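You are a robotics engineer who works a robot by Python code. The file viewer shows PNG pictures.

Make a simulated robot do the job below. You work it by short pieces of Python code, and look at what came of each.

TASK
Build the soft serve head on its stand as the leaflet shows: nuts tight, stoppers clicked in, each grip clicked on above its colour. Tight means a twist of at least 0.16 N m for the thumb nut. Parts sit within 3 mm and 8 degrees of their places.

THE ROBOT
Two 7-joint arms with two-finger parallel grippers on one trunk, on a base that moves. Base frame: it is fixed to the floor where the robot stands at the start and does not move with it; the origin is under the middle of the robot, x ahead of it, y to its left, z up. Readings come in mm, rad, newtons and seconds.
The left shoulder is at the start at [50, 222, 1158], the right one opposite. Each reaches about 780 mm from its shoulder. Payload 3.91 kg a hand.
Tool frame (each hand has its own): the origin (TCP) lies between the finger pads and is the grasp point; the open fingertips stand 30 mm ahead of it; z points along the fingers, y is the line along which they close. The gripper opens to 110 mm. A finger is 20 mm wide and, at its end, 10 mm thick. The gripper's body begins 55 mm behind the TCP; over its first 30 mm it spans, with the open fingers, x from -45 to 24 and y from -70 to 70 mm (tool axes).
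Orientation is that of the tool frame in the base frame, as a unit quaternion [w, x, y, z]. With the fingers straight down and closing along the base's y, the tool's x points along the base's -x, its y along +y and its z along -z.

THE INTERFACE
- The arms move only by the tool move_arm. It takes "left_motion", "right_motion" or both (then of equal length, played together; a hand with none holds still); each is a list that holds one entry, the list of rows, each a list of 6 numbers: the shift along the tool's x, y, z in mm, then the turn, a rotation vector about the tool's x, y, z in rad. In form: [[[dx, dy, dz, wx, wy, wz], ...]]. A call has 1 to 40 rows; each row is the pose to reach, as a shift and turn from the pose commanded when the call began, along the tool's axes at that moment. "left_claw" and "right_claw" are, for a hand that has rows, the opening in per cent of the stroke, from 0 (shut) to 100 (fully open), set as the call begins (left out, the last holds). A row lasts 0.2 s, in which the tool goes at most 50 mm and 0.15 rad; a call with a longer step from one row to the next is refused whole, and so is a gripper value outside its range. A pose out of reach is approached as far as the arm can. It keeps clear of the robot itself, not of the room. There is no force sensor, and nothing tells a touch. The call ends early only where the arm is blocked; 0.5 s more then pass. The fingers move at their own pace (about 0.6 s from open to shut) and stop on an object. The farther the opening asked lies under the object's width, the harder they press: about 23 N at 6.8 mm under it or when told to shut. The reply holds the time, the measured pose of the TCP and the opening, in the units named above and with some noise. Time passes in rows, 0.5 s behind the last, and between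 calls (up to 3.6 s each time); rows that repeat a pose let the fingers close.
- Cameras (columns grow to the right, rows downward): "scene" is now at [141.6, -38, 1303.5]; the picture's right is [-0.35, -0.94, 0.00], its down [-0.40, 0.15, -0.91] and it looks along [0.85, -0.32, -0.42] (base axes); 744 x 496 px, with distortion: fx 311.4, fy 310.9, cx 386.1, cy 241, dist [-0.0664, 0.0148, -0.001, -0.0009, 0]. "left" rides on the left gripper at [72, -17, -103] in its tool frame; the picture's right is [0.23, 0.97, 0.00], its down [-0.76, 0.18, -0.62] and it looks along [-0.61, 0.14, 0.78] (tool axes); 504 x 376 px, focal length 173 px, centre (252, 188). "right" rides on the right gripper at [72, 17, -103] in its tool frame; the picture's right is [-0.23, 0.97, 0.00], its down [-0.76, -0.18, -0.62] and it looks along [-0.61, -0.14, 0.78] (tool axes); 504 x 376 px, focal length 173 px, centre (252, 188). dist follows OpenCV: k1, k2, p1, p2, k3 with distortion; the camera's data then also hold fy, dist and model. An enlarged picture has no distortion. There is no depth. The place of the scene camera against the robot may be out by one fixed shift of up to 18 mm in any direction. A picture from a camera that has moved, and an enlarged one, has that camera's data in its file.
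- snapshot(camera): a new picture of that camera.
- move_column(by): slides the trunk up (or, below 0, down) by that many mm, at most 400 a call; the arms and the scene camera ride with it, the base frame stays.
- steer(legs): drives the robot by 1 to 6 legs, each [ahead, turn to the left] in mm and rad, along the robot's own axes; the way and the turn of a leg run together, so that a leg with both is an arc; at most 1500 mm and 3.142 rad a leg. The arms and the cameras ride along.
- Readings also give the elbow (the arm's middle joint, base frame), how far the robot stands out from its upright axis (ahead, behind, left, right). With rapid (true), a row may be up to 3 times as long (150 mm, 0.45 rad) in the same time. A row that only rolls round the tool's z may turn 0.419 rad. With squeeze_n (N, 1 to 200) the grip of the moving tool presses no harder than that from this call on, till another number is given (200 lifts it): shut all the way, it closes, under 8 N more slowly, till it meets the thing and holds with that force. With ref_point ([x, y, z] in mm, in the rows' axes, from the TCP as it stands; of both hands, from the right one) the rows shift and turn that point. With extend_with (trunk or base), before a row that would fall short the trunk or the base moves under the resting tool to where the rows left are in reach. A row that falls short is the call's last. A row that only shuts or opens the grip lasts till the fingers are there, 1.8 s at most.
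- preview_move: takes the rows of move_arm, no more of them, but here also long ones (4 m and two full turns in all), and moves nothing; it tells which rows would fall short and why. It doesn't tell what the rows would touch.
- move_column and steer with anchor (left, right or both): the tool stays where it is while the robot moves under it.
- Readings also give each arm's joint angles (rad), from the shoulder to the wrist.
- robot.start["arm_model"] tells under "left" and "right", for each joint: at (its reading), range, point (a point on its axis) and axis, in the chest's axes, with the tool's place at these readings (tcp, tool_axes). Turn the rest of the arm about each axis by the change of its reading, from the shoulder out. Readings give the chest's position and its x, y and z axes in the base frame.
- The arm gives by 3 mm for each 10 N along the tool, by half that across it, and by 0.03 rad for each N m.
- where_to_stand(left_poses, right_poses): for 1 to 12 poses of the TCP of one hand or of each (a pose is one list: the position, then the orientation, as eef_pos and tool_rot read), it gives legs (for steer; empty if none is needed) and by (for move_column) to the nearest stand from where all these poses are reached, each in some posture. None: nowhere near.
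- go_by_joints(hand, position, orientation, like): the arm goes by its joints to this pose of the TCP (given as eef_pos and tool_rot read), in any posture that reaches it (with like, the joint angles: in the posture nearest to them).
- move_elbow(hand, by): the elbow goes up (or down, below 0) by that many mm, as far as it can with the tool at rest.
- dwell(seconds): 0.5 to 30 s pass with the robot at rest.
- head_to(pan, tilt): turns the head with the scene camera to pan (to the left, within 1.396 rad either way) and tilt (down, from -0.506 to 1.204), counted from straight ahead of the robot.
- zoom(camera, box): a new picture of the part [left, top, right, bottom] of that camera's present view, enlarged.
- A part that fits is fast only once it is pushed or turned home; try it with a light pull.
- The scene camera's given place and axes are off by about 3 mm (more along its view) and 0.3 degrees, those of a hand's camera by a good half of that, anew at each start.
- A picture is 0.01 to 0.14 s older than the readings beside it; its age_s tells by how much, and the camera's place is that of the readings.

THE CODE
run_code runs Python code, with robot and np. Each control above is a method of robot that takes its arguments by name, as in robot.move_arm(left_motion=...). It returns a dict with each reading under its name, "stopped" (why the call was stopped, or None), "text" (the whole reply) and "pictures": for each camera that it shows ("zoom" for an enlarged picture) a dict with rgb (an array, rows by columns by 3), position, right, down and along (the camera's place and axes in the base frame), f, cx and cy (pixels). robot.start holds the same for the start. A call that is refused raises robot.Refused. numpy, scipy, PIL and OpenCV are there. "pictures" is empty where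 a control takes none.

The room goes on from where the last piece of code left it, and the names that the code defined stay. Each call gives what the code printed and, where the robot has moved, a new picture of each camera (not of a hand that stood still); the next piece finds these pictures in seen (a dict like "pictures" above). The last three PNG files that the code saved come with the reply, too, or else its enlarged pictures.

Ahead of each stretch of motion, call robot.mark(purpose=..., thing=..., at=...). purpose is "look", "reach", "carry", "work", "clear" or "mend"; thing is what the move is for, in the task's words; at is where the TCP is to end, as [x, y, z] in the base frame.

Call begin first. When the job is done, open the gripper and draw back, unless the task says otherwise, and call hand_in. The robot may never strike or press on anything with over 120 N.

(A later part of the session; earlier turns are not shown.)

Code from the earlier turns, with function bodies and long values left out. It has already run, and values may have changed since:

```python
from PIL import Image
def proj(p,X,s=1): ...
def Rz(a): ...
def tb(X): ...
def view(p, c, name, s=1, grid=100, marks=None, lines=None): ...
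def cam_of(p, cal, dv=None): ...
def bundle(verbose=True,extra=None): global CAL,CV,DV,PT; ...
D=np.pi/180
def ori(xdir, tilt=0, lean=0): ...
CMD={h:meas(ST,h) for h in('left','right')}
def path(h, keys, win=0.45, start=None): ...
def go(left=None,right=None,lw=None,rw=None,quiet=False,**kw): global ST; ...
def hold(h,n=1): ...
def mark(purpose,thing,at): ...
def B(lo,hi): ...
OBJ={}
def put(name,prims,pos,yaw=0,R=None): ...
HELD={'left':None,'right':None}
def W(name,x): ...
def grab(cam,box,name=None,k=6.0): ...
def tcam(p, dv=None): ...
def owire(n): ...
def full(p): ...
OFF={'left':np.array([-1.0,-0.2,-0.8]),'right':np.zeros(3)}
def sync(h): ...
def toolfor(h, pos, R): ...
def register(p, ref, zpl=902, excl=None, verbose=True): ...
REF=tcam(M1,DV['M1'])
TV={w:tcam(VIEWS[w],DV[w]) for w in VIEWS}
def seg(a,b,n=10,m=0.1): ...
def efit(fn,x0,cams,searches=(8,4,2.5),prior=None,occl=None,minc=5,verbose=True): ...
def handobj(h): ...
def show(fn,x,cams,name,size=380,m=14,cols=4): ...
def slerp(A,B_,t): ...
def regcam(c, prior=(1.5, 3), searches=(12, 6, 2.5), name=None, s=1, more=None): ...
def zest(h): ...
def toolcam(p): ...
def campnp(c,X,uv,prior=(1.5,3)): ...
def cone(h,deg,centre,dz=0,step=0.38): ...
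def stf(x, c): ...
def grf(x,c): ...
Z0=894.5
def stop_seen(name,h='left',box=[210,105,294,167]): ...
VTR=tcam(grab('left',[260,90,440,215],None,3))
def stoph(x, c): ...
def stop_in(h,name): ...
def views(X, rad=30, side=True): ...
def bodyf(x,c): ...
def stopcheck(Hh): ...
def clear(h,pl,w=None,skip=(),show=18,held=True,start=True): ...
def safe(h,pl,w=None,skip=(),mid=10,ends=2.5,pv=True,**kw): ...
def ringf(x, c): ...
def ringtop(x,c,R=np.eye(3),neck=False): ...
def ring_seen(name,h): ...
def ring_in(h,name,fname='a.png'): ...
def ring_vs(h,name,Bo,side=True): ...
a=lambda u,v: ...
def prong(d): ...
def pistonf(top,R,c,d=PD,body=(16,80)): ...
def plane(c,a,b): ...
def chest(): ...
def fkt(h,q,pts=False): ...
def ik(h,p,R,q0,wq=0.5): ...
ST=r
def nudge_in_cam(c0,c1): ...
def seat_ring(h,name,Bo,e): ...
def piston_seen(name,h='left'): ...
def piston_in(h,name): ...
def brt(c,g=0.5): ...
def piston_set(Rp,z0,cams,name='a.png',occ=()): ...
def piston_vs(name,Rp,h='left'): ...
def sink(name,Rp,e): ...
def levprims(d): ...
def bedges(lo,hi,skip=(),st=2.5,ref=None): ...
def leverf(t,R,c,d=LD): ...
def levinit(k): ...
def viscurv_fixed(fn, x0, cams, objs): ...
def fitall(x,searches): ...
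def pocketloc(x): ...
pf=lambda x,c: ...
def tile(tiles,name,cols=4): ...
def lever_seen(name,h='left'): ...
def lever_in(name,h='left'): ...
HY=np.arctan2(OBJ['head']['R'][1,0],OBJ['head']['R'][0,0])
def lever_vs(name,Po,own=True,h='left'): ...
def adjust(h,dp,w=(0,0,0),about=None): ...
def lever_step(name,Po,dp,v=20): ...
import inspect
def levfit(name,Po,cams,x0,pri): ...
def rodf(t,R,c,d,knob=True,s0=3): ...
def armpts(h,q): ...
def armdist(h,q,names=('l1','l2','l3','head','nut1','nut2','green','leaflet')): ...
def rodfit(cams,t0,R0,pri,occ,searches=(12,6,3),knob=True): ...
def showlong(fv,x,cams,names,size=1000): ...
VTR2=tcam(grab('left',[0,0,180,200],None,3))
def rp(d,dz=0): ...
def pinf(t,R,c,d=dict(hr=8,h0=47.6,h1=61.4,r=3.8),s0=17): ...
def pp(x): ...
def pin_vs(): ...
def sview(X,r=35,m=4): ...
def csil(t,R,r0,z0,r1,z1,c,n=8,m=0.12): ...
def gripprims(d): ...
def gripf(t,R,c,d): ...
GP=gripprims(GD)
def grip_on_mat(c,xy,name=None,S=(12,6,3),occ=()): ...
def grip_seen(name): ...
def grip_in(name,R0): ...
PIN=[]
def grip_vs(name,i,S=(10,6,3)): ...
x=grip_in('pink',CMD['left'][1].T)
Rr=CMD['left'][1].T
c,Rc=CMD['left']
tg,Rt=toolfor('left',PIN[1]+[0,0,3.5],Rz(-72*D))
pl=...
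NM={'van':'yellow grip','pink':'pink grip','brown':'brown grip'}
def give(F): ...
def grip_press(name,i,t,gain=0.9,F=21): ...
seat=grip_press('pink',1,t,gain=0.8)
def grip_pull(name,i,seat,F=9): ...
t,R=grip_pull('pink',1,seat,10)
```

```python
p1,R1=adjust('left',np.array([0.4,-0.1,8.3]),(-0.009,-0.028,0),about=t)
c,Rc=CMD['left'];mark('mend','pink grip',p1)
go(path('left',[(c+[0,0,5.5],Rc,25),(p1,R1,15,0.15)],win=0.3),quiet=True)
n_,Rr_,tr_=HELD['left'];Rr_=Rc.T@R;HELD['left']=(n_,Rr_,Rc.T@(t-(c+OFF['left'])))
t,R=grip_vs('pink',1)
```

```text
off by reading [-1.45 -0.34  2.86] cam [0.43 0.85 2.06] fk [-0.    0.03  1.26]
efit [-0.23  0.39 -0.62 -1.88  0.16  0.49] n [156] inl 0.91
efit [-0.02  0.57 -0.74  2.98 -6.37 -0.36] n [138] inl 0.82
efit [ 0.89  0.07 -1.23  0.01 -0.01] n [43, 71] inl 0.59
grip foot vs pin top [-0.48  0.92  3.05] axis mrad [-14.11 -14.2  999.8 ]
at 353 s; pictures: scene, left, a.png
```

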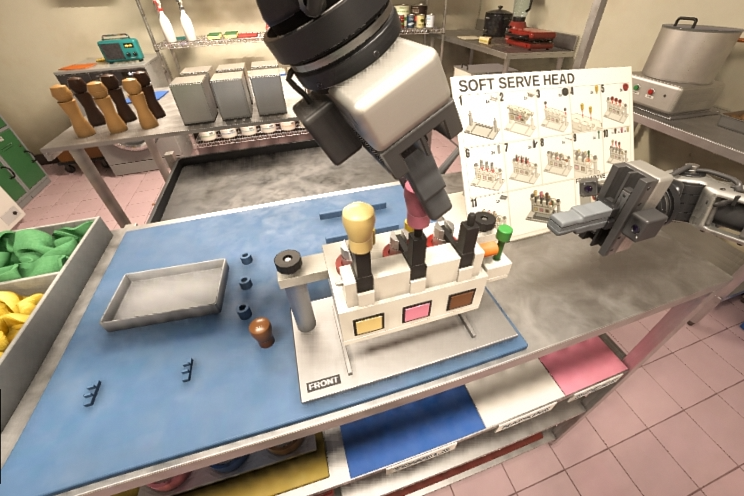

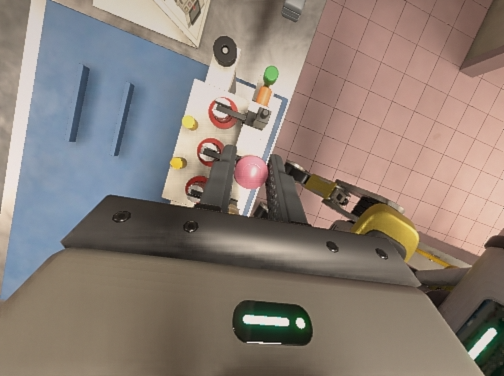

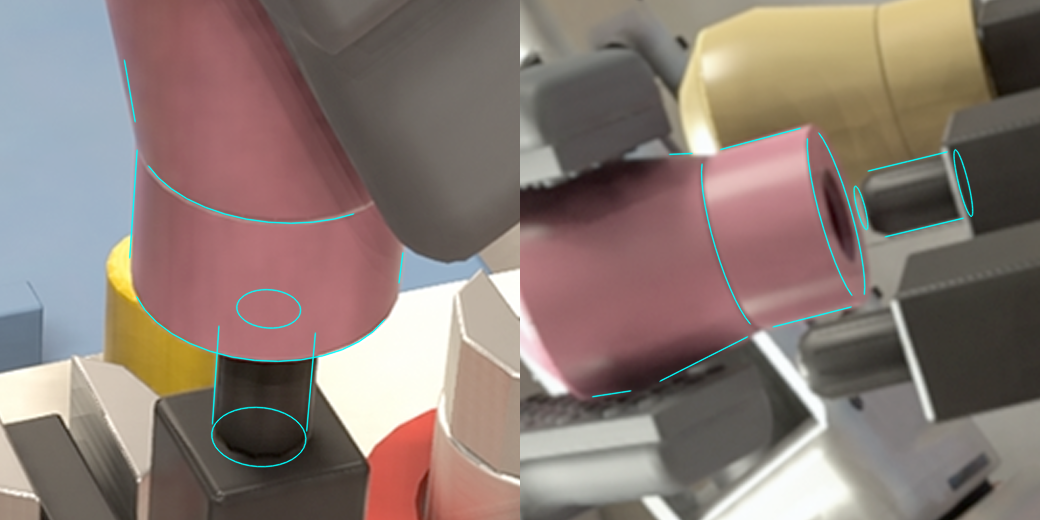

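```python
c,Rc=CMD['left'];e=t-PIN[1];ref0=c-[e[0]*0.7,e[1]*0.8,e[2]]  # command that puts the foot at the pin's top
mark('work','pink grip',ref0-[0,0,13])
go(path('left',[(ref0+[0,0,1.5],Rc,12),(ref0+[0,0,-13],Rc,22),(ref0+[0,0,-13]+give(21),Rc,15)],win=0.3),quiet=True)
t,R=grip_vs('pink',1)
```

```text
off by reading [-0.5   1.4   6.88] cam [-0.43  0.93  6.93] fk [-1.96  2.5   8.56]
efit [ 0.31  0.15 -1.23 -2.11 -0.11  0.26] n [148] inl 0.90
efit [-0.72  0.63 -0.33  1.93 -7.69 -0.85] n [141] inl 0.82
efit [ 0.83 -0.3  -1.    0.    0.  ] n [37, 43] inl 0.80
grip foot vs pin top [ -0.61  -0.08 -12.94] axis mrad [  4.06  -5.95 999.97]
at 355 s; pictures: scene, left, a.png
```

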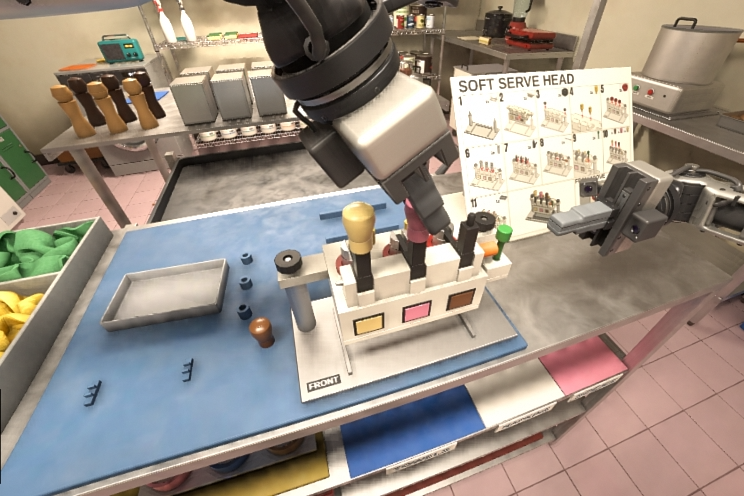

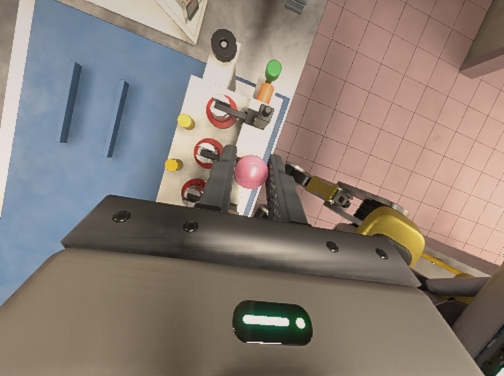

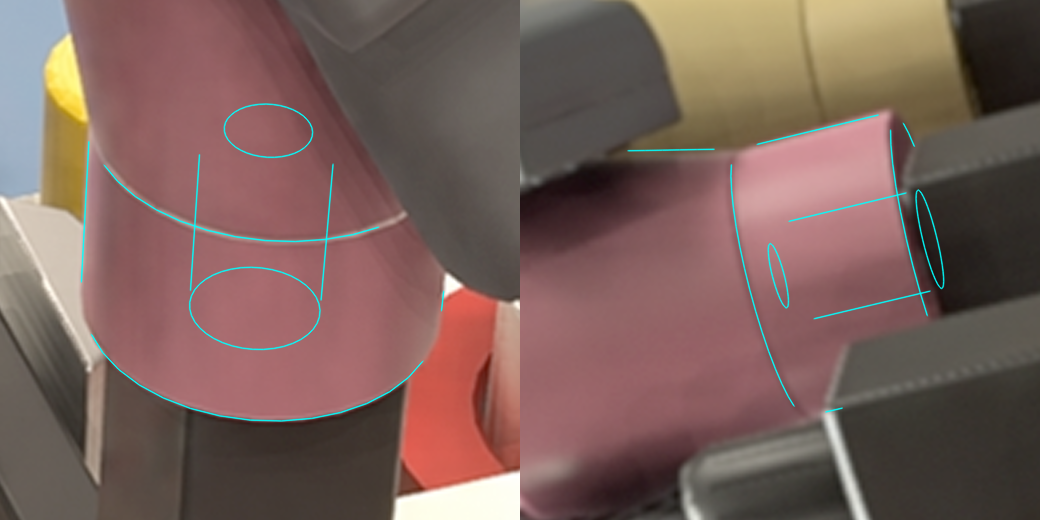

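```python
t,R=grip_pull('pink',1,ref0+[0,0,-13],7)
```

```text
off by reading [ 0.08  0.1  -0.95] cam [-0.29  1.19  0.09] fk [-1.63  1.39 -0.16]
efit [ 0.13  0.18 -1.31 -2.29  0.01  0.6 ] n [149] inl 0.88
efit [ 0.03  0.24 -0.74  3.15 -6.3  -0.52] n [145] inl 0.84
efit [ 0.76 -0.46 -0.72  0.    0.01] n [37, 48] inl 0.74
grip foot vs pin top [ -0.65   0.78 -11.14] axis mrad [  6.57  -3.45 999.97]
efit [-0.07  0.1  -1.34 -1.9  -0.84  0.16] n [177] inl 0.89
efit [ 0.07  0.29 -0.79  3.39 -6.57 -0.29] n [140] inl 0.86
at 356 s; pictures: scene, a.png, b.png
```

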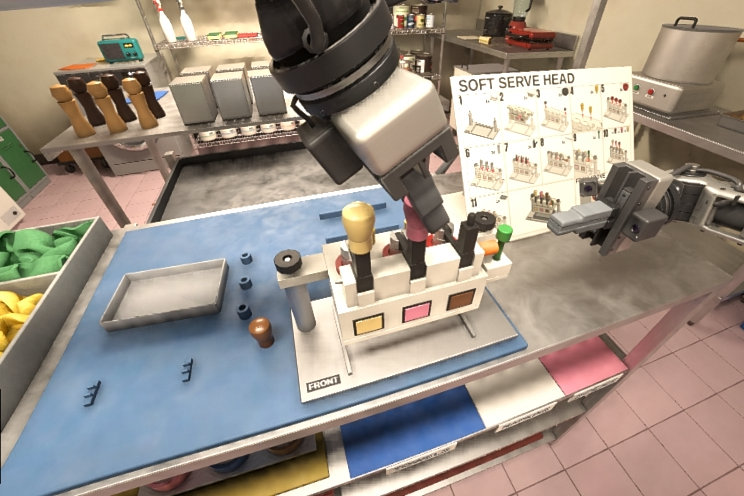

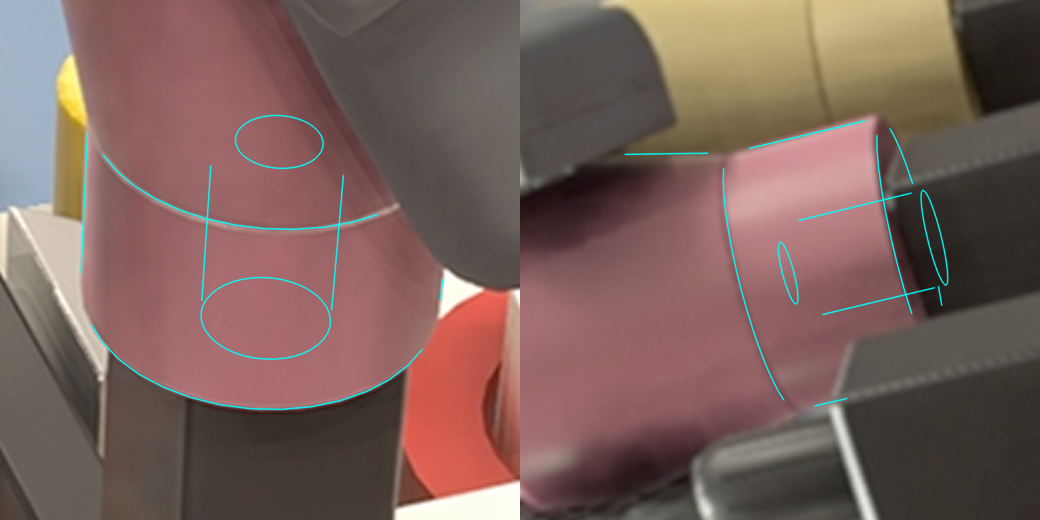

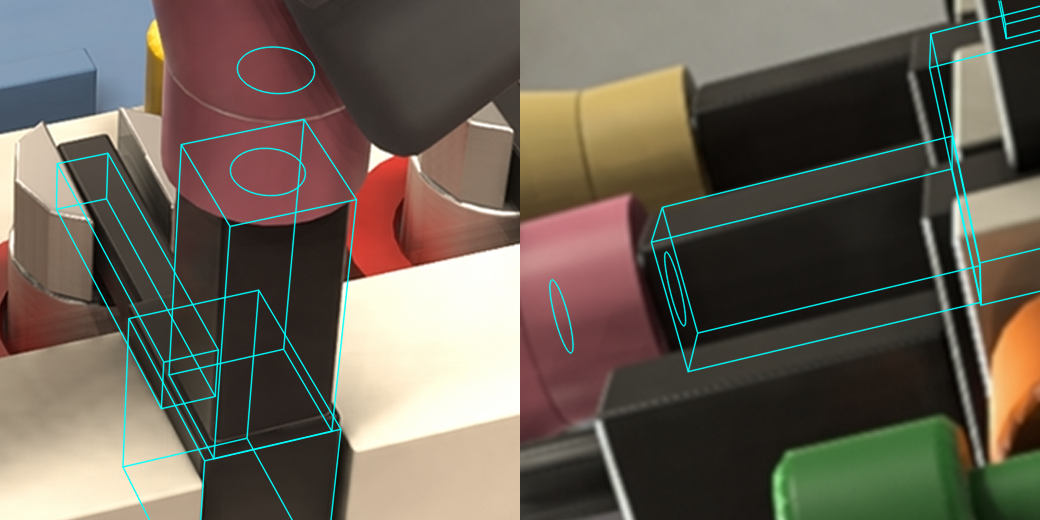

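```python
put('pink',GP,PIN[1]-[0,0,13]);HELD['left']=None;OFF['left']=np.zeros(3)
for tl in(10,14,18):
    Rb=ori(275,tl,95);pb=W('brown',(0,0,32))-Rb[:,2]*12;print(tl);clear('left',[(pb-Rb[:,2]*45,Rb),(pb,Rb)],42,show=45,skip=('brown','table'))
Rb=ori(275,14,95);pb=W('brown',(0,0,32))-Rb[:,2]*12
c,Rc=CMD['left']
pl=path('left',[(c+[0,0,-2.5],None,10),(c+[0,8,48],None,130),(np.array([650,-300,1180]),Rb,230),(np.array([675,-205,1085]),Rb,230),(pb-Rb[:,2]*45,Rb,170)])
safe('left',pl[2:]+[(pb,Rb)],42,ends=3,mid=5)
mark('clear','pink grip',c+[0,8,48])
go(pl[:4],lw=42,quiet=True)
mark('reach','brown grip',pb)
go(pl[4:])
g,p,R=grip_seen('brown');d=g+[0,0,32]-(p+R[:,2]*57);print(d)
```

```text
10
clear left 2 rows; nut2 6.2@1[62, -6, -88]; stand 9.4@1[70, 2, -88]; hgreen 21.2@1[-10, -31, 24]; head 22.5@1[62, -15, -88]; p1 27.9@1[108, 6, -88]; ring1 30.7@1[108, 6, -88]; l1 35.3@1[108, 6, -88]
14
clear left 2 rows; nut2 10.1@1[66, 2, -88]; stand 14.3@1[75, 2, -88]; hgreen 21.7@1[-10, -31, 24]; head 25.7@1[62, 6, -88]; p1 35.5@1[108, 6, -88]; ring1 40.2@1[108, 6, -88]; l1 43.9@1[108, 6, -88]
18
clear left 2 rows; nut2 14.7@1[70, 2, -88]; stand 19.9@1[83, 2, -88]; hgreen 22.1@1[-10, -31, 20]; head 30.0@1[66, 6, -88]; p1 44.3@1[108, 6, -88]
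clear left 13 rows; brown 7.3@12[-2, 21, 24]; pink 7.4@0[-8, 21, 30]; nut2 10.1@12[66, 2, -88]; table 12.2@12[-8, 21, 30]; stand 14.3@12[75, 2, -88]
left tcp [ 672.04 -218.39  981.  ] off [-3.66  1.17 -0.81] rot off mrad [-2.41 -0.35  4.72] w 42.1 q [1.717, 0.976, -1.714, 2.119, -1.477, 1.265, -0.143] elbow [ 586.  106. 1182.]
t 359.8 chest [220.0, -329.2, 1158.0] stopped None
efit [ 678.04 -233.98] n [106] inl 0.61
hand by cam [-1.58  0.74 -1.74]
[ 2.82 -1.4   1.74]
at 360 s; pictures: scene, left, a.png
```

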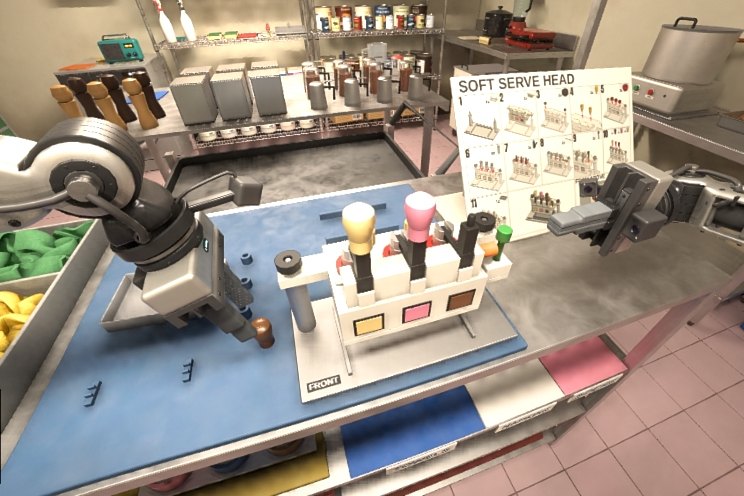

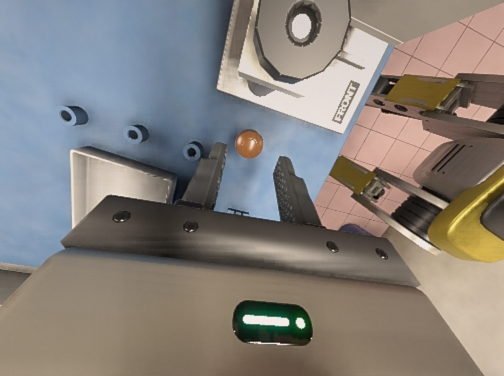

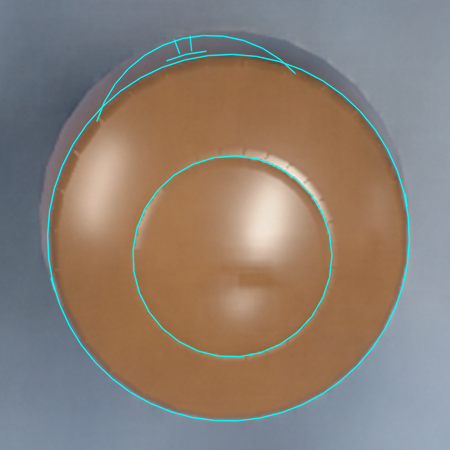

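```python
c,Rc=CMD['left'];tgp=c+d*[0.9,1,1]+Rc[:,2]*45
mark('reach','brown grip',tgp)
pl=path('left',[(tgp,None,100)]);safe('left',pl,42,ends=3,mid=3)
go(pl,quiet=True);go(hold('left',1),lw=0)
x=grip_in('brown',CMD['left'][1].T)
Rr=CMD['left'][1].T;HELD['left']=('brown',Rr,np.array([x[0],0,12+x[2]])-Rr[:,2]*32);OFF['left']=np.zeros(3);sync('left')
c,Rc=CMD['left'];tg,Rt=toolfor('left',PIN[2]+[0,0,3.5],Rz(0));print(tg)
pl=path('left',[(c+[0,3,50],None,130),(np.array([672,-232,1085]),None,230),(np.array([668,-300,1170]),None,230),(np.array([658,-455,1172]),Rt,230),(tg+[8,-2,18],Rt,170),(tg,Rt,70)])
safe('left',pl,26,ends=2,mid=8)
```

```text
clear left 5 rows; brown 4.8@4[-2, 21, 16]; nut2 11.3@4[62, 2, -88]; table 14.0@4[-8, 21, 30]; stand 15.6@4[75, 2, -88]
left tcp [ 678.49 -231.32  939.1 ] off [-0.69  0.48 -0.78] rot off mrad [-2.41 -0.35  4.72] w 26.1 q [1.625, 0.922, -1.756, 2.079, -1.58, 1.187, -0.122] elbow [ 597.   90. 1164.]
t 361.8 chest [220.0, -329.3, 1158.0] stopped None
efit [-1.1  -0.1   2.04  0.02  0.  ] n [120] inl 0.90
in hand [-1.1  -0.1   2.04] [0.9  0.08]
[ 616.3  -468.47 1145.24]
clear left 15 rows; brown>table 4.9@0[-8, -10, 45]; brown>l3 7.4@14[-14, 9, 44]; nut2 17.1@0[62, 2, -88]
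at 362 s; pictures: scene, left, a.png
```

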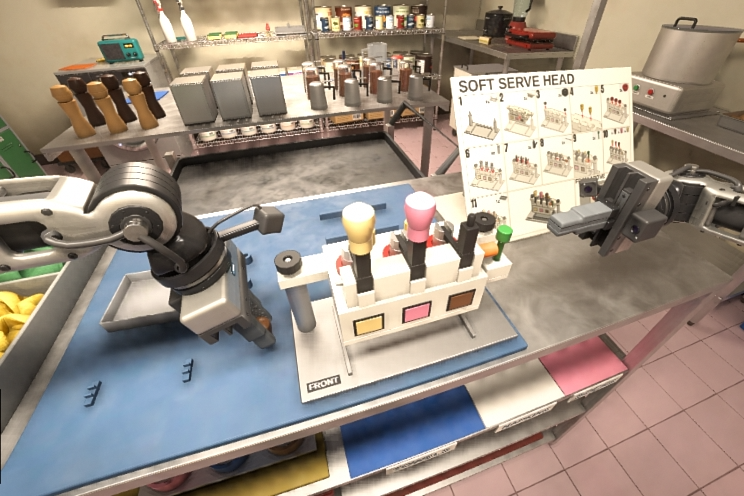

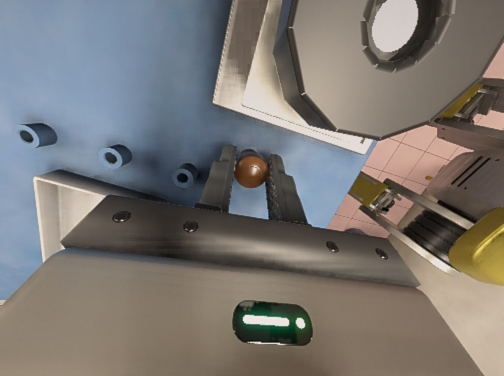

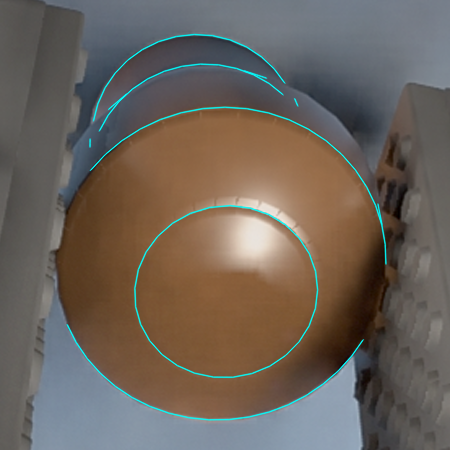

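```python
mark('carry','brown grip',tg-[0,0,16.5])
go(pl)
t,R=grip_vs('brown',2)
```

```text
left tcp [ 616.59 -467.28 1144.6 ] off [ 0.29  1.19 -0.64] rot off mrad [-2.41 -0.35  4.72] w 26.1 q [2.033, 0.099, -1.534, 1.522, -1.155, 1.428, 0.185] elbow [ 624. -135. 1293.]
t 365.1 chest [220.1, -329.3, 1158.6] stopped None
off by reading [ 0.29  1.19 -0.64] cam [ 0.35  1.01 -0.01] fk [ 0.    1.81 -0.18]
efit [-0.49 -1.02 -0.19  1.07 -0.83  0.3 ] n [182] inl 0.90
efit [-0.07  0.31 -0.62  2.68 -6.65 -0.7 ] n [133] inl 0.84
efit [ 0.52  0.05 -0.03  0.01  0.01] n [78, 66] inl 0.65
grip foot vs pin top [0.75 1.39 3.19] axis mrad [  9.47 -13.95 999.86]
at 365 s; pictures: scene, left, a.png
```

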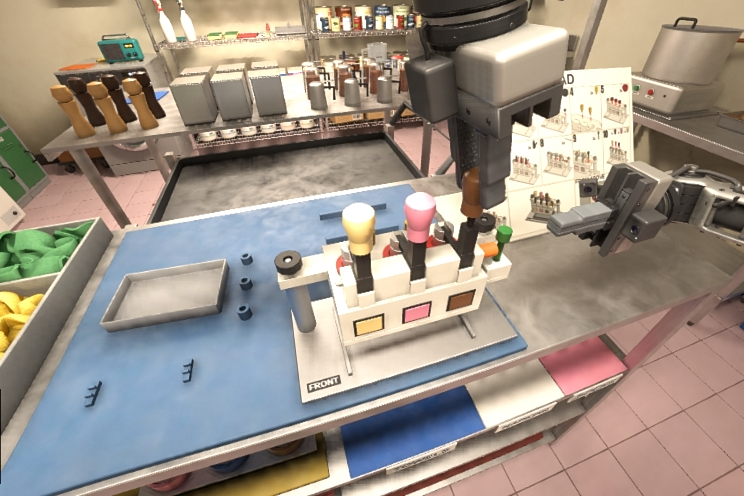

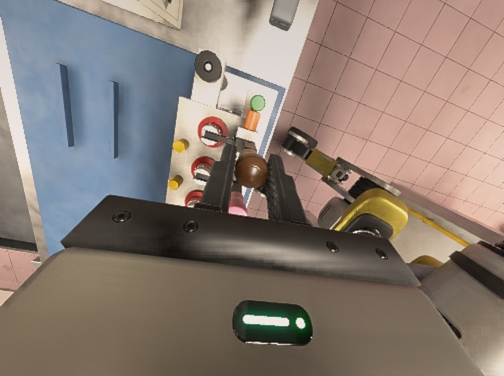

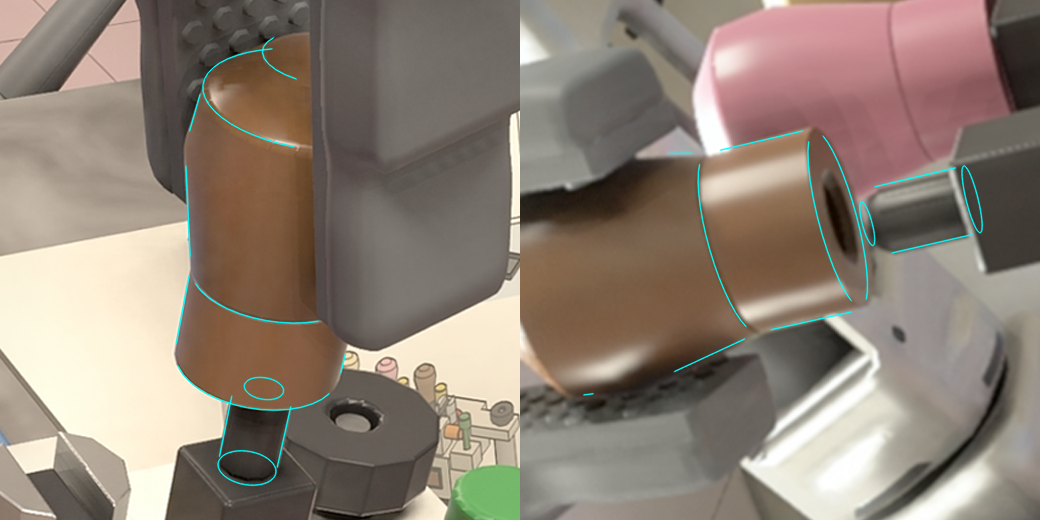

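```python
e=t-PIN[2];p1,R1=adjust('left',np.array([-e[0]*0.9,-e[1]*0.9,-(e[2]-2)]),(-0.01,-0.007,0),about=t);ref0=p1-[0,0,2];o0=OFF['left'][2]
mark('carry','brown grip',ref0-[0,0,13])
go(path('left',[(p1,R1,12),(ref0+[0,0,-6],R1,22)],win=0.3),quiet=True)
o=zest('left')-CMD['left'][0]
if o[2]-o0<2.8:
    mark('work','brown grip',ref0-[0,0,13])
    go(path('left',[(ref0+[0,0,-13],R1,20),(ref0+[0,0,-13]+give(23),R1,15)],win=0.3),quiet=True)
t,R=grip_vs('brown',2)
```

```text
off by reading [0.   0.19 1.18] cam [ 0.62 -0.44 -0.11] fk [0.24 1.08 0.16]
off by reading [-0.01  0.43  9.26] cam [ 0.25 -0.53  5.53] fk [-0.83  2.22  6.73]
efit [-0.07 -0.3  -0.02  0.48 -0.33 -0.73] n [179] inl 0.90
efit [-0.59  1.31 -0.1   1.29 -7.59 -0.03] n [125] inl 0.75
efit [-0.21  0.68 -0.65  0.03  0.01] n [69, 60] inl 0.71
grip foot vs pin top [ -1.    -0.7  -12.84] axis mrad [  1.65 -24.93 999.69]
at 368 s; pictures: scene, left, a.png
```

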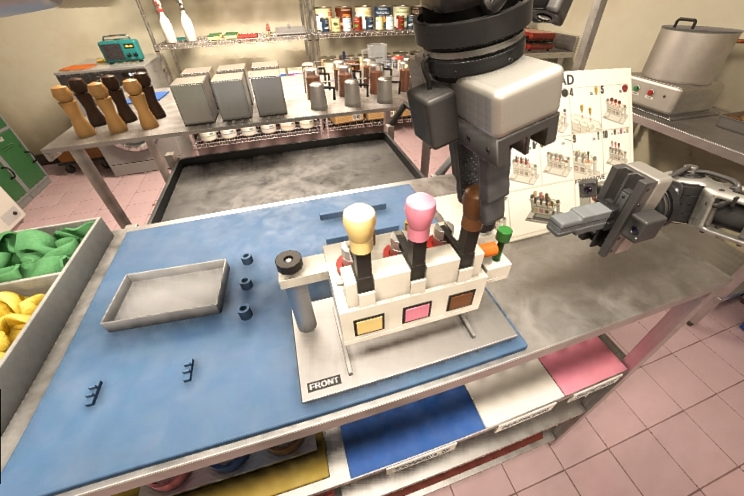

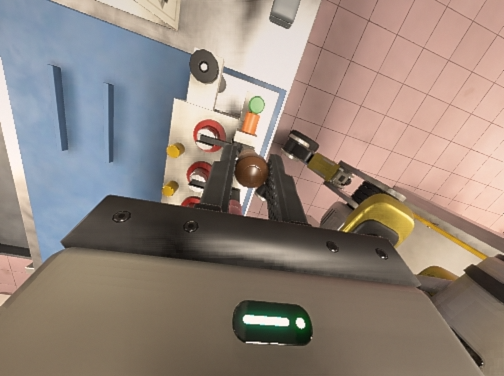

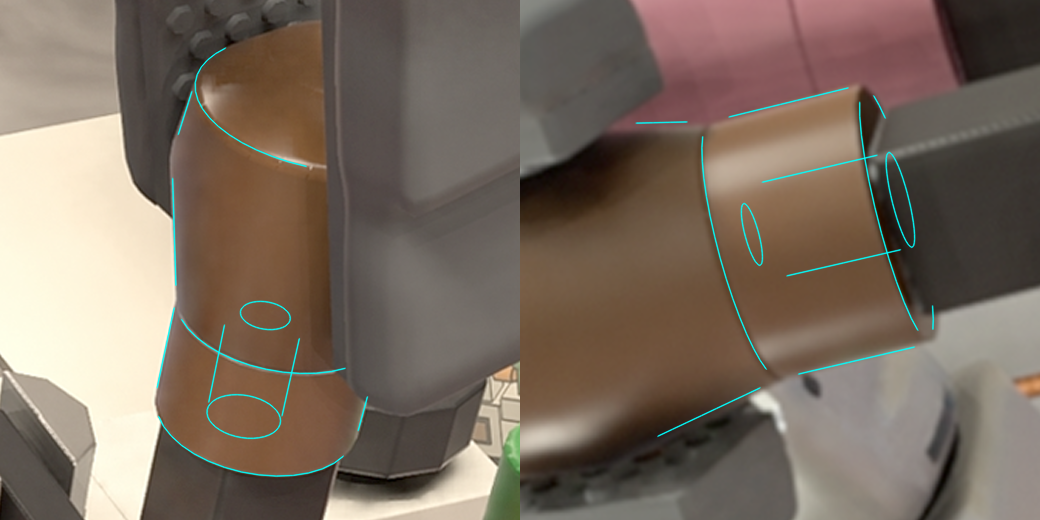

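```python
t,R=grip_pull('brown',2,ref0+[0,0,-13.3],7)
```

```text
off by reading [-1.2   0.07 -1.06] cam [-0.87 -0.58 -0.87] fk [-0.52  0.94 -1.84]
efit [-0.21 -0.33  0.08  0.21 -0.16 -0.3 ] n [180] inl 0.89
efit [ 0.05  0.56 -0.4   2.16 -7.5  -0.35] n [130] inl 0.76
efit [ 0.71  0.86 -0.78  0.04  0.02] n [68, 64] inl 0.72
grip foot vs pin top [ -0.87  -0.   -11.08] axis mrad [ 10.93 -27.55 999.56]
efit [ 0.08 -0.22  0.22  0.25  0.18 -0.44] n [185] inl 0.88
efit [ 0.05  0.48 -0.42  2.28 -7.48 -0.36] n [130] inl 0.73
at 369 s; pictures: scene, a.png, b.png
```

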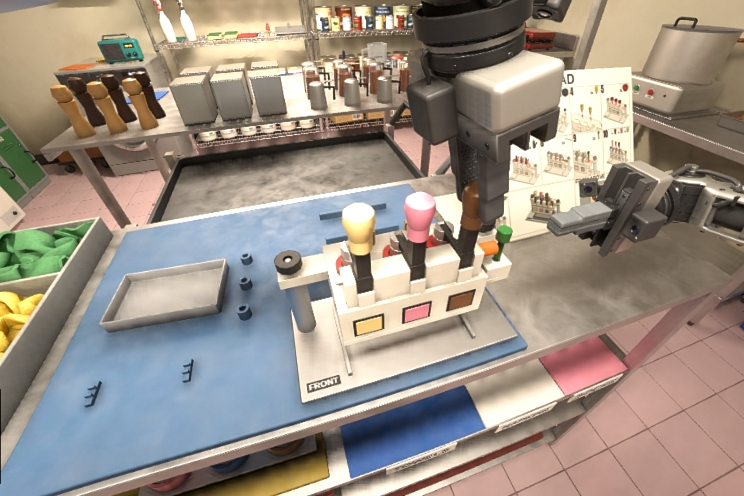

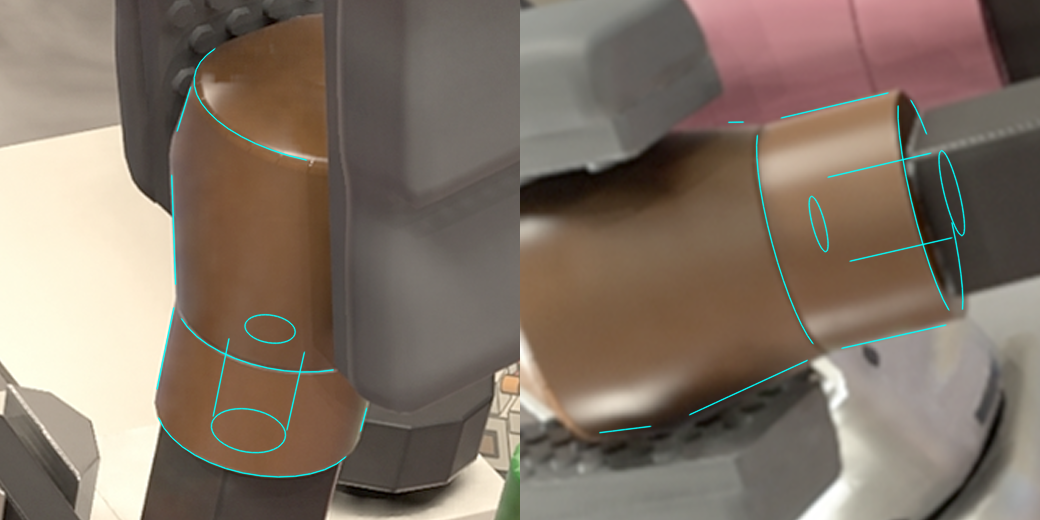

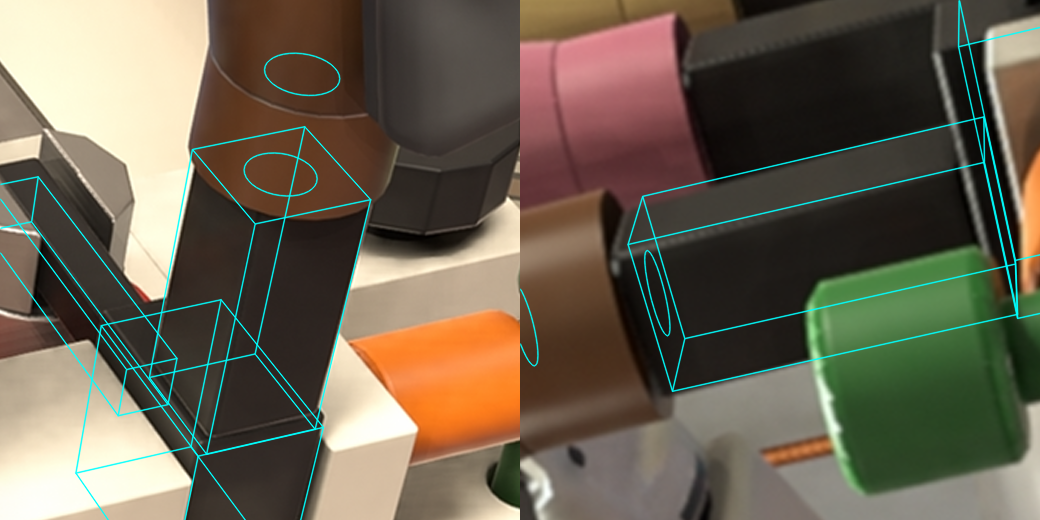

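```python
print(OBJ['stand']);print({k:(OBJ[k]['t'],OBJ[k]['R'][:2,:2],OBJ[k]['pr']) for k in('table','bin','shelf','leaflet')})
print({k:v for k,v in ST.items() if k not in('text','pictures')})
STR=register(tcam(grab('scene',[95,250,240,340],None,6)),DV['M1']) if False else register(tcam(grab('scene',[95,250,240,340],None,6),DV['M1']),REF)
view(STR,full(STR),'a.png',1.3,lines=owire('tray'))
SG=regcam(register(tcam(grab('scene',[280,230,535,405],None,4),DV['M1']),REF),prior=(.5,1),searches=(5,2.5))
view(SG,full(SG),'b.png',1.3,0)
z=robot.zoom(camera='scene',box=[465,190,565,250])['pictures']['zoom'];Image.fromarray(z['rgb']).save('c.png')
```

```text
{'pr': [('b', array([-104., -143.,   -8.]), array([ 40., 143.,   0.])), ('c', 0, 125, 14, 0, 95.4), ('c', 0, -125, 14, 0, 95.4), ('c', 0, 125, 4, 95, 123.7), ('c', 0, -125, 4, 95, 123.7), ('b', array([-89. ,  80.5,   0. ]), array([17., 86.,  6.])), ('b', array([-89., -86.,   0.]), array([ 17. , -80.5,   6. ])), ('b', array([ 12., -86.,   0.]), array([17., 86.,  6.]))], 't': array([ 682.72, -414.11,  904.15]), 'R': array([[ 1.  , -0.01,  0.  ],
       [ 0.01,  1.  ,  0.  ],
       [ 0.  ,  0.  ,  1.  ]])}
{'table': (array([0., 0., 0.]), array([[1., 0.],
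       [0., 1.]]), [('b', array([  548., -1020.,   850.]), array([1025.,  410.,  889.])), ('b', array([ 562., -561.,  889.]), array([1014.,   42.,  895.])), ('b', array([ 854., -485.,  895.]), array([ 866., -340.,  909.])), ('b', array([ 932., -485.,  895.]), array([ 944., -340.,  909.]))]), 'bin': (array([0., 0., 0.]), array([[1., 0.],
       [0., 1.]]), [('b', array([575.,  74., 885.]), array([1030.,  410.,  935.]))]), 'shelf': (array([0., 0., 0.]), array([[1., 0.],
       [0., 1.]]), [('b', array([  845., -1020.,  1362.]), array([1100.,  410., 1400.]))]), 'leaflet': (array([ 763., -589.,  886.]), array([[0.86, 0.  ],
       [0.  , 1.  ]]), [('b', array([   0., -412.,    0.]), array([  8.,   0., 305.]))])}
{'stopped': None, 'time': 369.1, 'left_eef_pos': [543.2, -549.5, 1131.6], 'left_tool_rot': [-0.091, -0.684, 0.719, -0.088], 'left_width': 26.1, 'left_joint angles': [2.014, 0.103, -1.548, 1.559, -1.185, 1.395, 0.206], 'left_elbow': [600.1, -220.0, 1290.2], 'right_eef_pos': [530.5, -701.9, 1048.4], 'right_tool_rot': [-0.703, 0.708, -0.046, 0.046], 'right_width': 0.0, 'right_joint angles': [1.189, 1.141, -1.4, 1.41, -0.12, 1.52, -0.201], 'right_elbow': [225.7, -849.8, 1111.5], "left joints allow a turn about the tool's z of": [3.142, -3.491], 'trunk travel left (down, up)': [-400.0, 82.0], 'robot x, y, heading': [219.4, -328.9, -0.344], 'stands out': [542.0, 293.0, 293.0, 544.0], 'chest position': [220.7, -329.6, 1158.1], 'chest axes': [[0.9401, -0.341, -0.0003], [0.341, 0.9401, 0.0001], [0.0002, -0.0002, 1.0]], 'head pan, tilt': [-0.099, 0.7]}
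register n 28 median shift [0.22 1.7 ] dv [-0.26  0.19  0.47  0.07 -0.16 -0.91] med err 0.41698727253893253
register n 36 median shift [-0.4   0.91] dv [-0.1   0.02  0.37 -0.32 -0.29 -0.42] med err 0.09622847688470415
efit [ 0.09 -0.16 -0.16  0.09 -0.21 -0.15] n [202] inl 0.92
at 369 s; pictures: a.png, b.png, c.png
```

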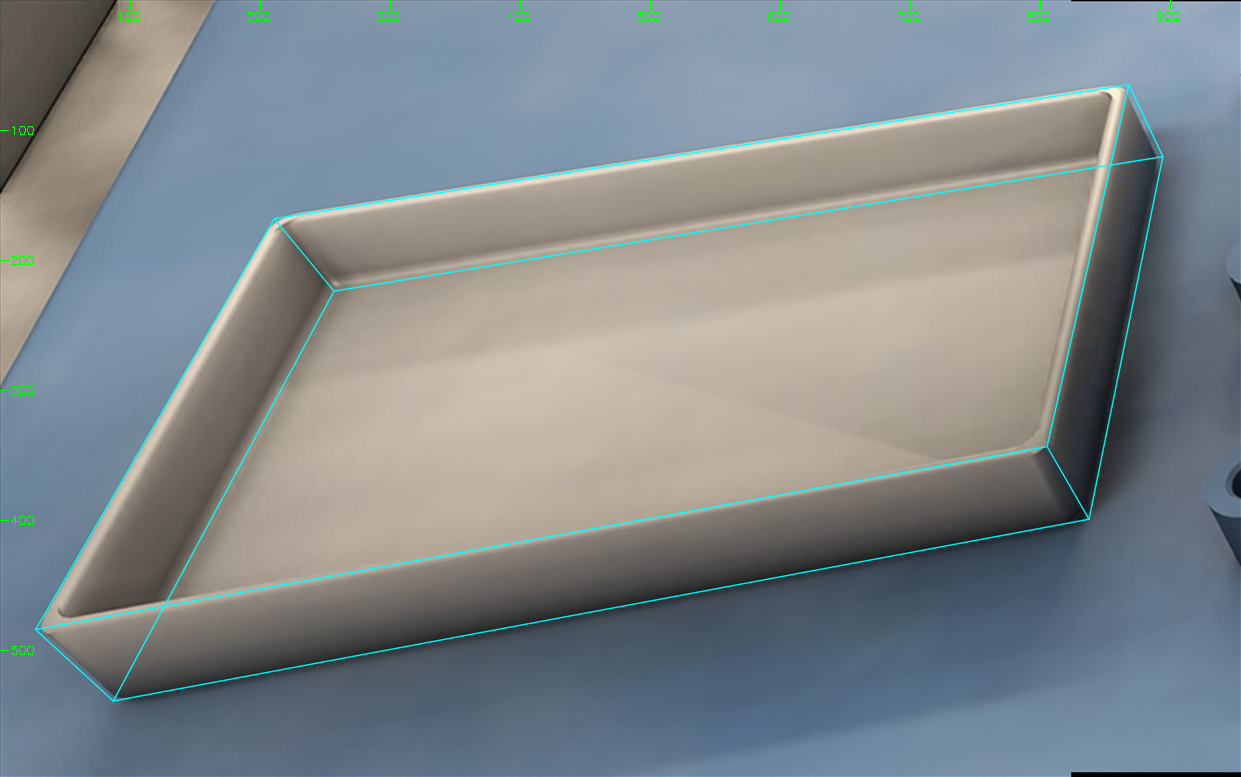

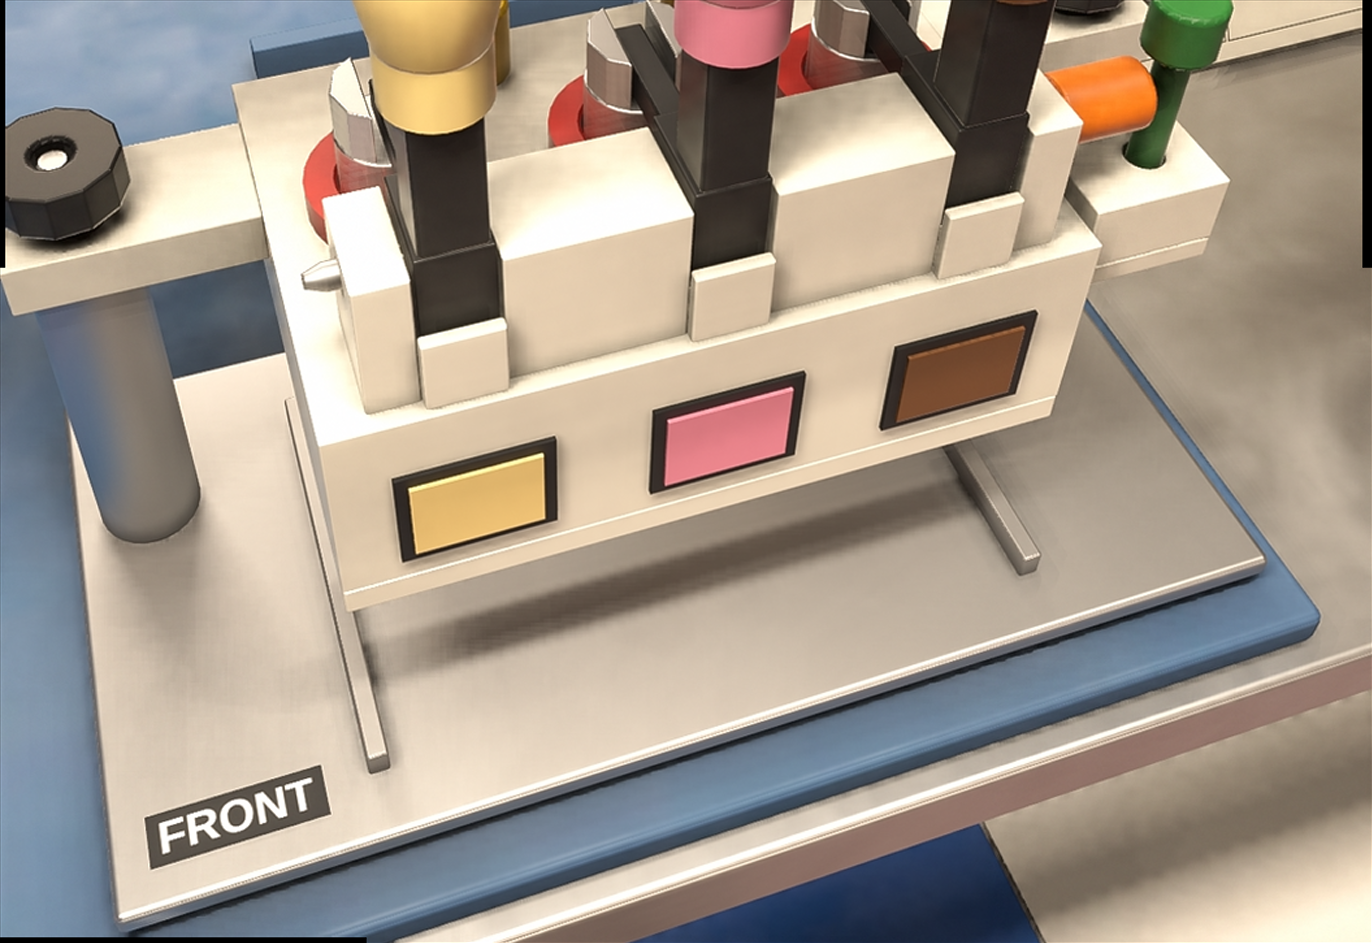

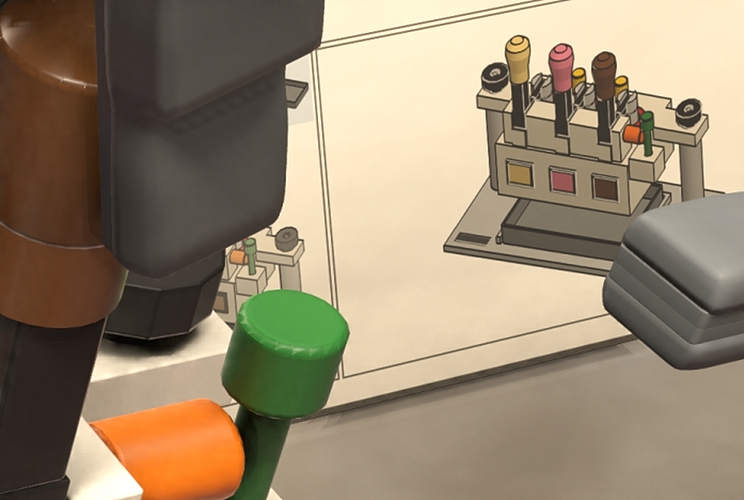

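```python
o=OBJ['stand'];ZP=904.15
def gf(x,cc):
    bl,br,w,h,a0,yaw=x[:6];L=[]
    for b0,b1 in((bl,bl+w),(br,br-w)):
        L+=[seg((a0,b0,h),(-45,b0,h),16),seg((a0,b1,h),(-45,b1,h),16),seg((a0,b0,h),(a0,b1,h),4,.25),seg((a0,b0,0),(a0,b1,0),4,.25),seg((a0,b0,0),(-45,b0,0),16),seg((a0,b0,0),(a0,b0,h),4,.25),seg((a0,b1,0),(a0,b1,h),4,.25)]
    R=Rz(HY+yaw);return [a@R.T+[*OBJ['head']['t'][:2],ZP] for a in L]
x0=np.array([81.5,-81.5,4,5,-90,0])
fv=viscurv_fixed(gf,x0,[SG],['head']);x=efit(fv,x0,[SG],(7,4,2),prior=[2,2,1,1,2,.005],minc=3)
ts=[]
for b in(83,-83):
    uv=proj(SG,W('head',(-80,b,ZP-1013)));h=70;ts.append(view(SG,[uv[0]-h,uv[1]-h,uv[0]+h,uv[1]+h],None,3.6,0,lines=fv(x,SG)))
tile(ts,'a.png');GX=x
def trayf(t,R,d,cc=None):
    a,b,h,w=d;L=[]
    for s in(-1,1):
        L+=[seg((s*a,-b,h-.3),(s*a,b,h-.3),30,.05),seg((-a,s*b,h-.3),(a,s*b,h-.3),20,.05),seg((s*(a-w),-b,h-.3),(s*(a-w),b,h-.3),30,.05),seg((-a,s*(b-w),h-.3),(a,s*(b-w),h-.3),20,.05)]
        L+=[seg((s*a,-b,0.3),(s*a,b,0.3),30,.05),seg((-a,s*b,0.3),(a,s*b,0.3),20,.05)]
    return [l@R.T+t for l in L]
def trayprims(d):
    a,b,h,w=d;return [B((-a,-b,0),(a,b,w)),B((-a,-b,0),(-a+w,b,h)),B((a-w,-b,0),(a,b,h)),B((-a,-b,0),(a,-b+w,h)),B((-a,b-w,0),(a,b,h))]
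cams=[STR,VTR,VTR2];idx={id(c_):i for i,c_ in enumerate(cams)}
fn=lambda x,cc:trayf(np.array([x[4+3*idx[id(cc)]],x[5+3*idx[id(cc)]],Z0]),Rz(x[6+3*idx[id(cc)]]),x[:4])
x0=np.r_[49.5,80,21.5,2.5,[799.9,-90.9,-0.06]*3]
fv=viscurv_fixed(fn,x0,cams,[dict(pr=trayprims(x0[:4]),t=OBJ['tray']['t'],R=OBJ['tray']['R']),handobj('left')])
x=efit(fv,x0,cams,(6,3,2),prior=[2,2,2,1]+[3,3,.02]*3,minc=3);print(np.round(x,3).tolist());show(fv,x,cams,'b.png',520,10);TX=x
```

```text
efit [ 81.81 -80.35   4.47   7.44 -90.47  -0.  ] n [121] inl 0.92
efit [ 49.68  79.98  21.25   2.23 800.22 -90.45  -0.06 801.67 -91.73  -0.06 799.32 -92.52  -0.06] n [231, 197, 169] inl 0.88
[49.683, 79.984, 21.252, 2.229, 800.215, -90.446, -0.058, 801.669, -91.734, -0.056, 799.322, -92.52, -0.064]
at 369 s; pictures: a.png, b.png
```

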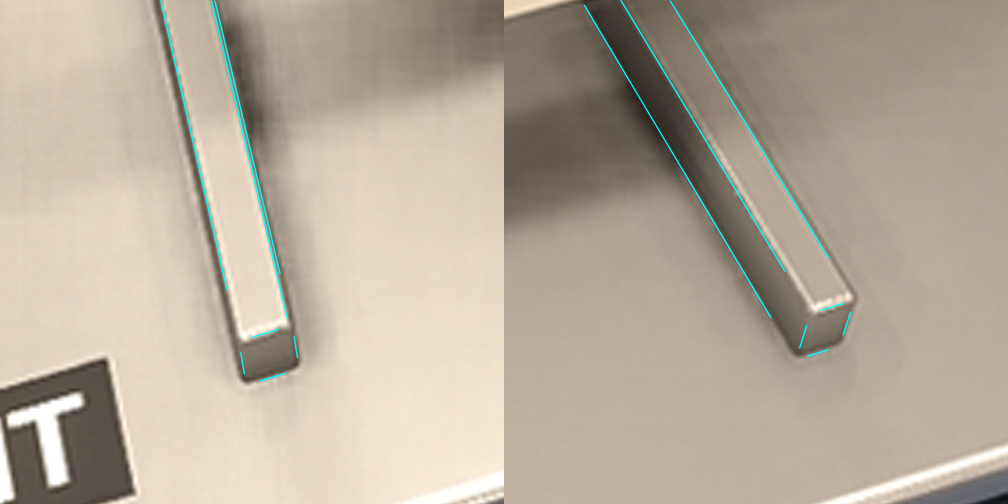

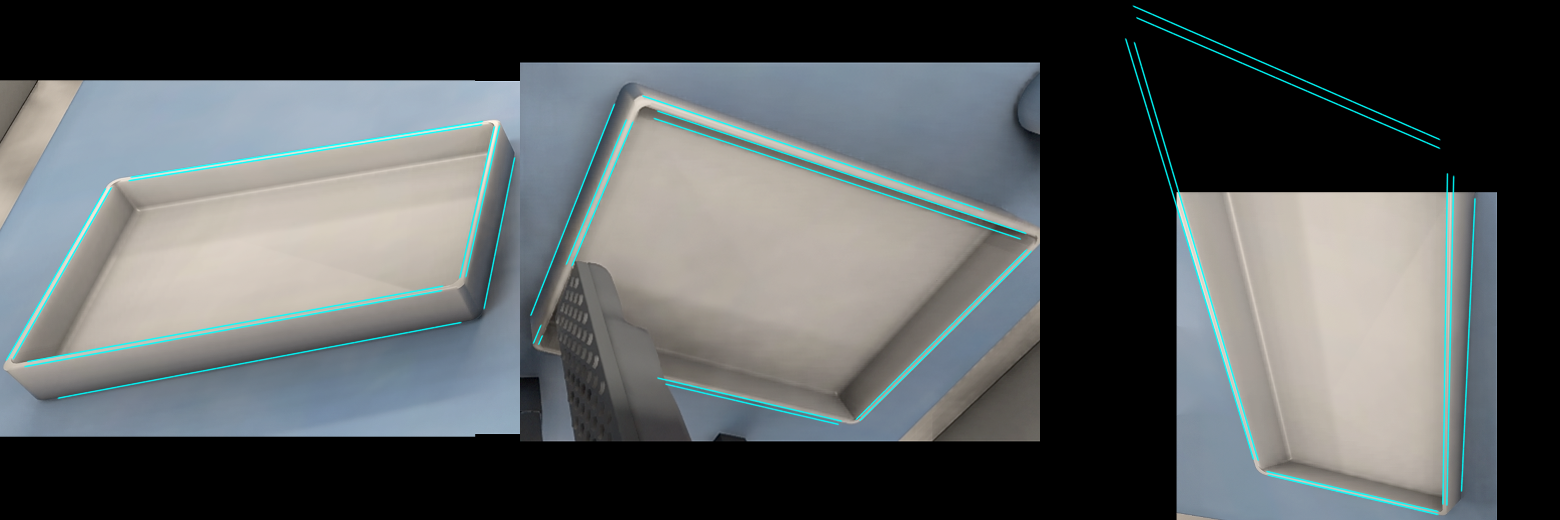

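```python
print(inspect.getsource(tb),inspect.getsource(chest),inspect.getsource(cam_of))
bx=np.array(ST['robot x, y, heading']);hd_=bx[2];fw=np.array([np.cos(hd_),np.sin(hd_),0]);lf=np.array([-fw[1],fw[0],0])
def foot(d,z):
    c_=np.array([bx[0],bx[1],z])-fw*d;P=[c_+fw*a+lf*b for a,b in((293,293),(293,-293),(-293,-293),(-293,293),(293,293))]
    return np.vstack([seg(P[i],P[i+1],12,0) for i in range(4)])
s=robot.snapshot(camera='left')['pictures']['left'];s=dict(s);s['cam']='left';cl=tcam(s)
def vis_lines(c_,L):
    ok=((L-c_['position'])@c_['along'])>100;return [L[g] for g in np.split(np.arange(len(L)),np.where(np.diff(ok.astype(int))!=0)[0]+1) if ok[g[0]] and len(g)>1]
F0=np.array([tb(p) for p in foot(0,0)]);F1=np.array([tb(p) for p in foot(220,0)])
ts=[]
for c_ in (cl,TV['MR0'],TV['ML0'],TV['MR1']):
    H_,W_=c_['rgb'].shape[:2];print(c_['position'],c_['along'],(H_,W_))
    ts.append(view(c_,[0,0,W_,H_],None,750/W_,0,lines=[(a,(0,255,0)) for a in vis_lines(c_,F0)]+[(a,(255,0,255)) for a in vis_lines(c_,F1)]))
tile(ts,'a.png',2)
```

```text
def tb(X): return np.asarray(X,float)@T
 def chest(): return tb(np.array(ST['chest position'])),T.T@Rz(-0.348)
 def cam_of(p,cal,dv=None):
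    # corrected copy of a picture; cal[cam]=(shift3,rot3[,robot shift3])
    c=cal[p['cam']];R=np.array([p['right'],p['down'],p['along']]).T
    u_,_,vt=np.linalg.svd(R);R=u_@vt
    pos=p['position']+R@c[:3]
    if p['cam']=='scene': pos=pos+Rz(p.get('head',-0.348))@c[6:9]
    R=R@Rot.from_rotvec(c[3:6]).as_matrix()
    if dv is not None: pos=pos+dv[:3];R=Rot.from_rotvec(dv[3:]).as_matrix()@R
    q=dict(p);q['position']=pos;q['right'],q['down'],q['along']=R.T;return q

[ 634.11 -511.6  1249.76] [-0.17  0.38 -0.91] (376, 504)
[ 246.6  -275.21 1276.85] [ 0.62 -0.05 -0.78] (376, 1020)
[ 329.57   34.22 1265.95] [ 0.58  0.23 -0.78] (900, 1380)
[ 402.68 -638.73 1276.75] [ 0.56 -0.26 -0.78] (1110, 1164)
at 369 s; pictures: a.png
```

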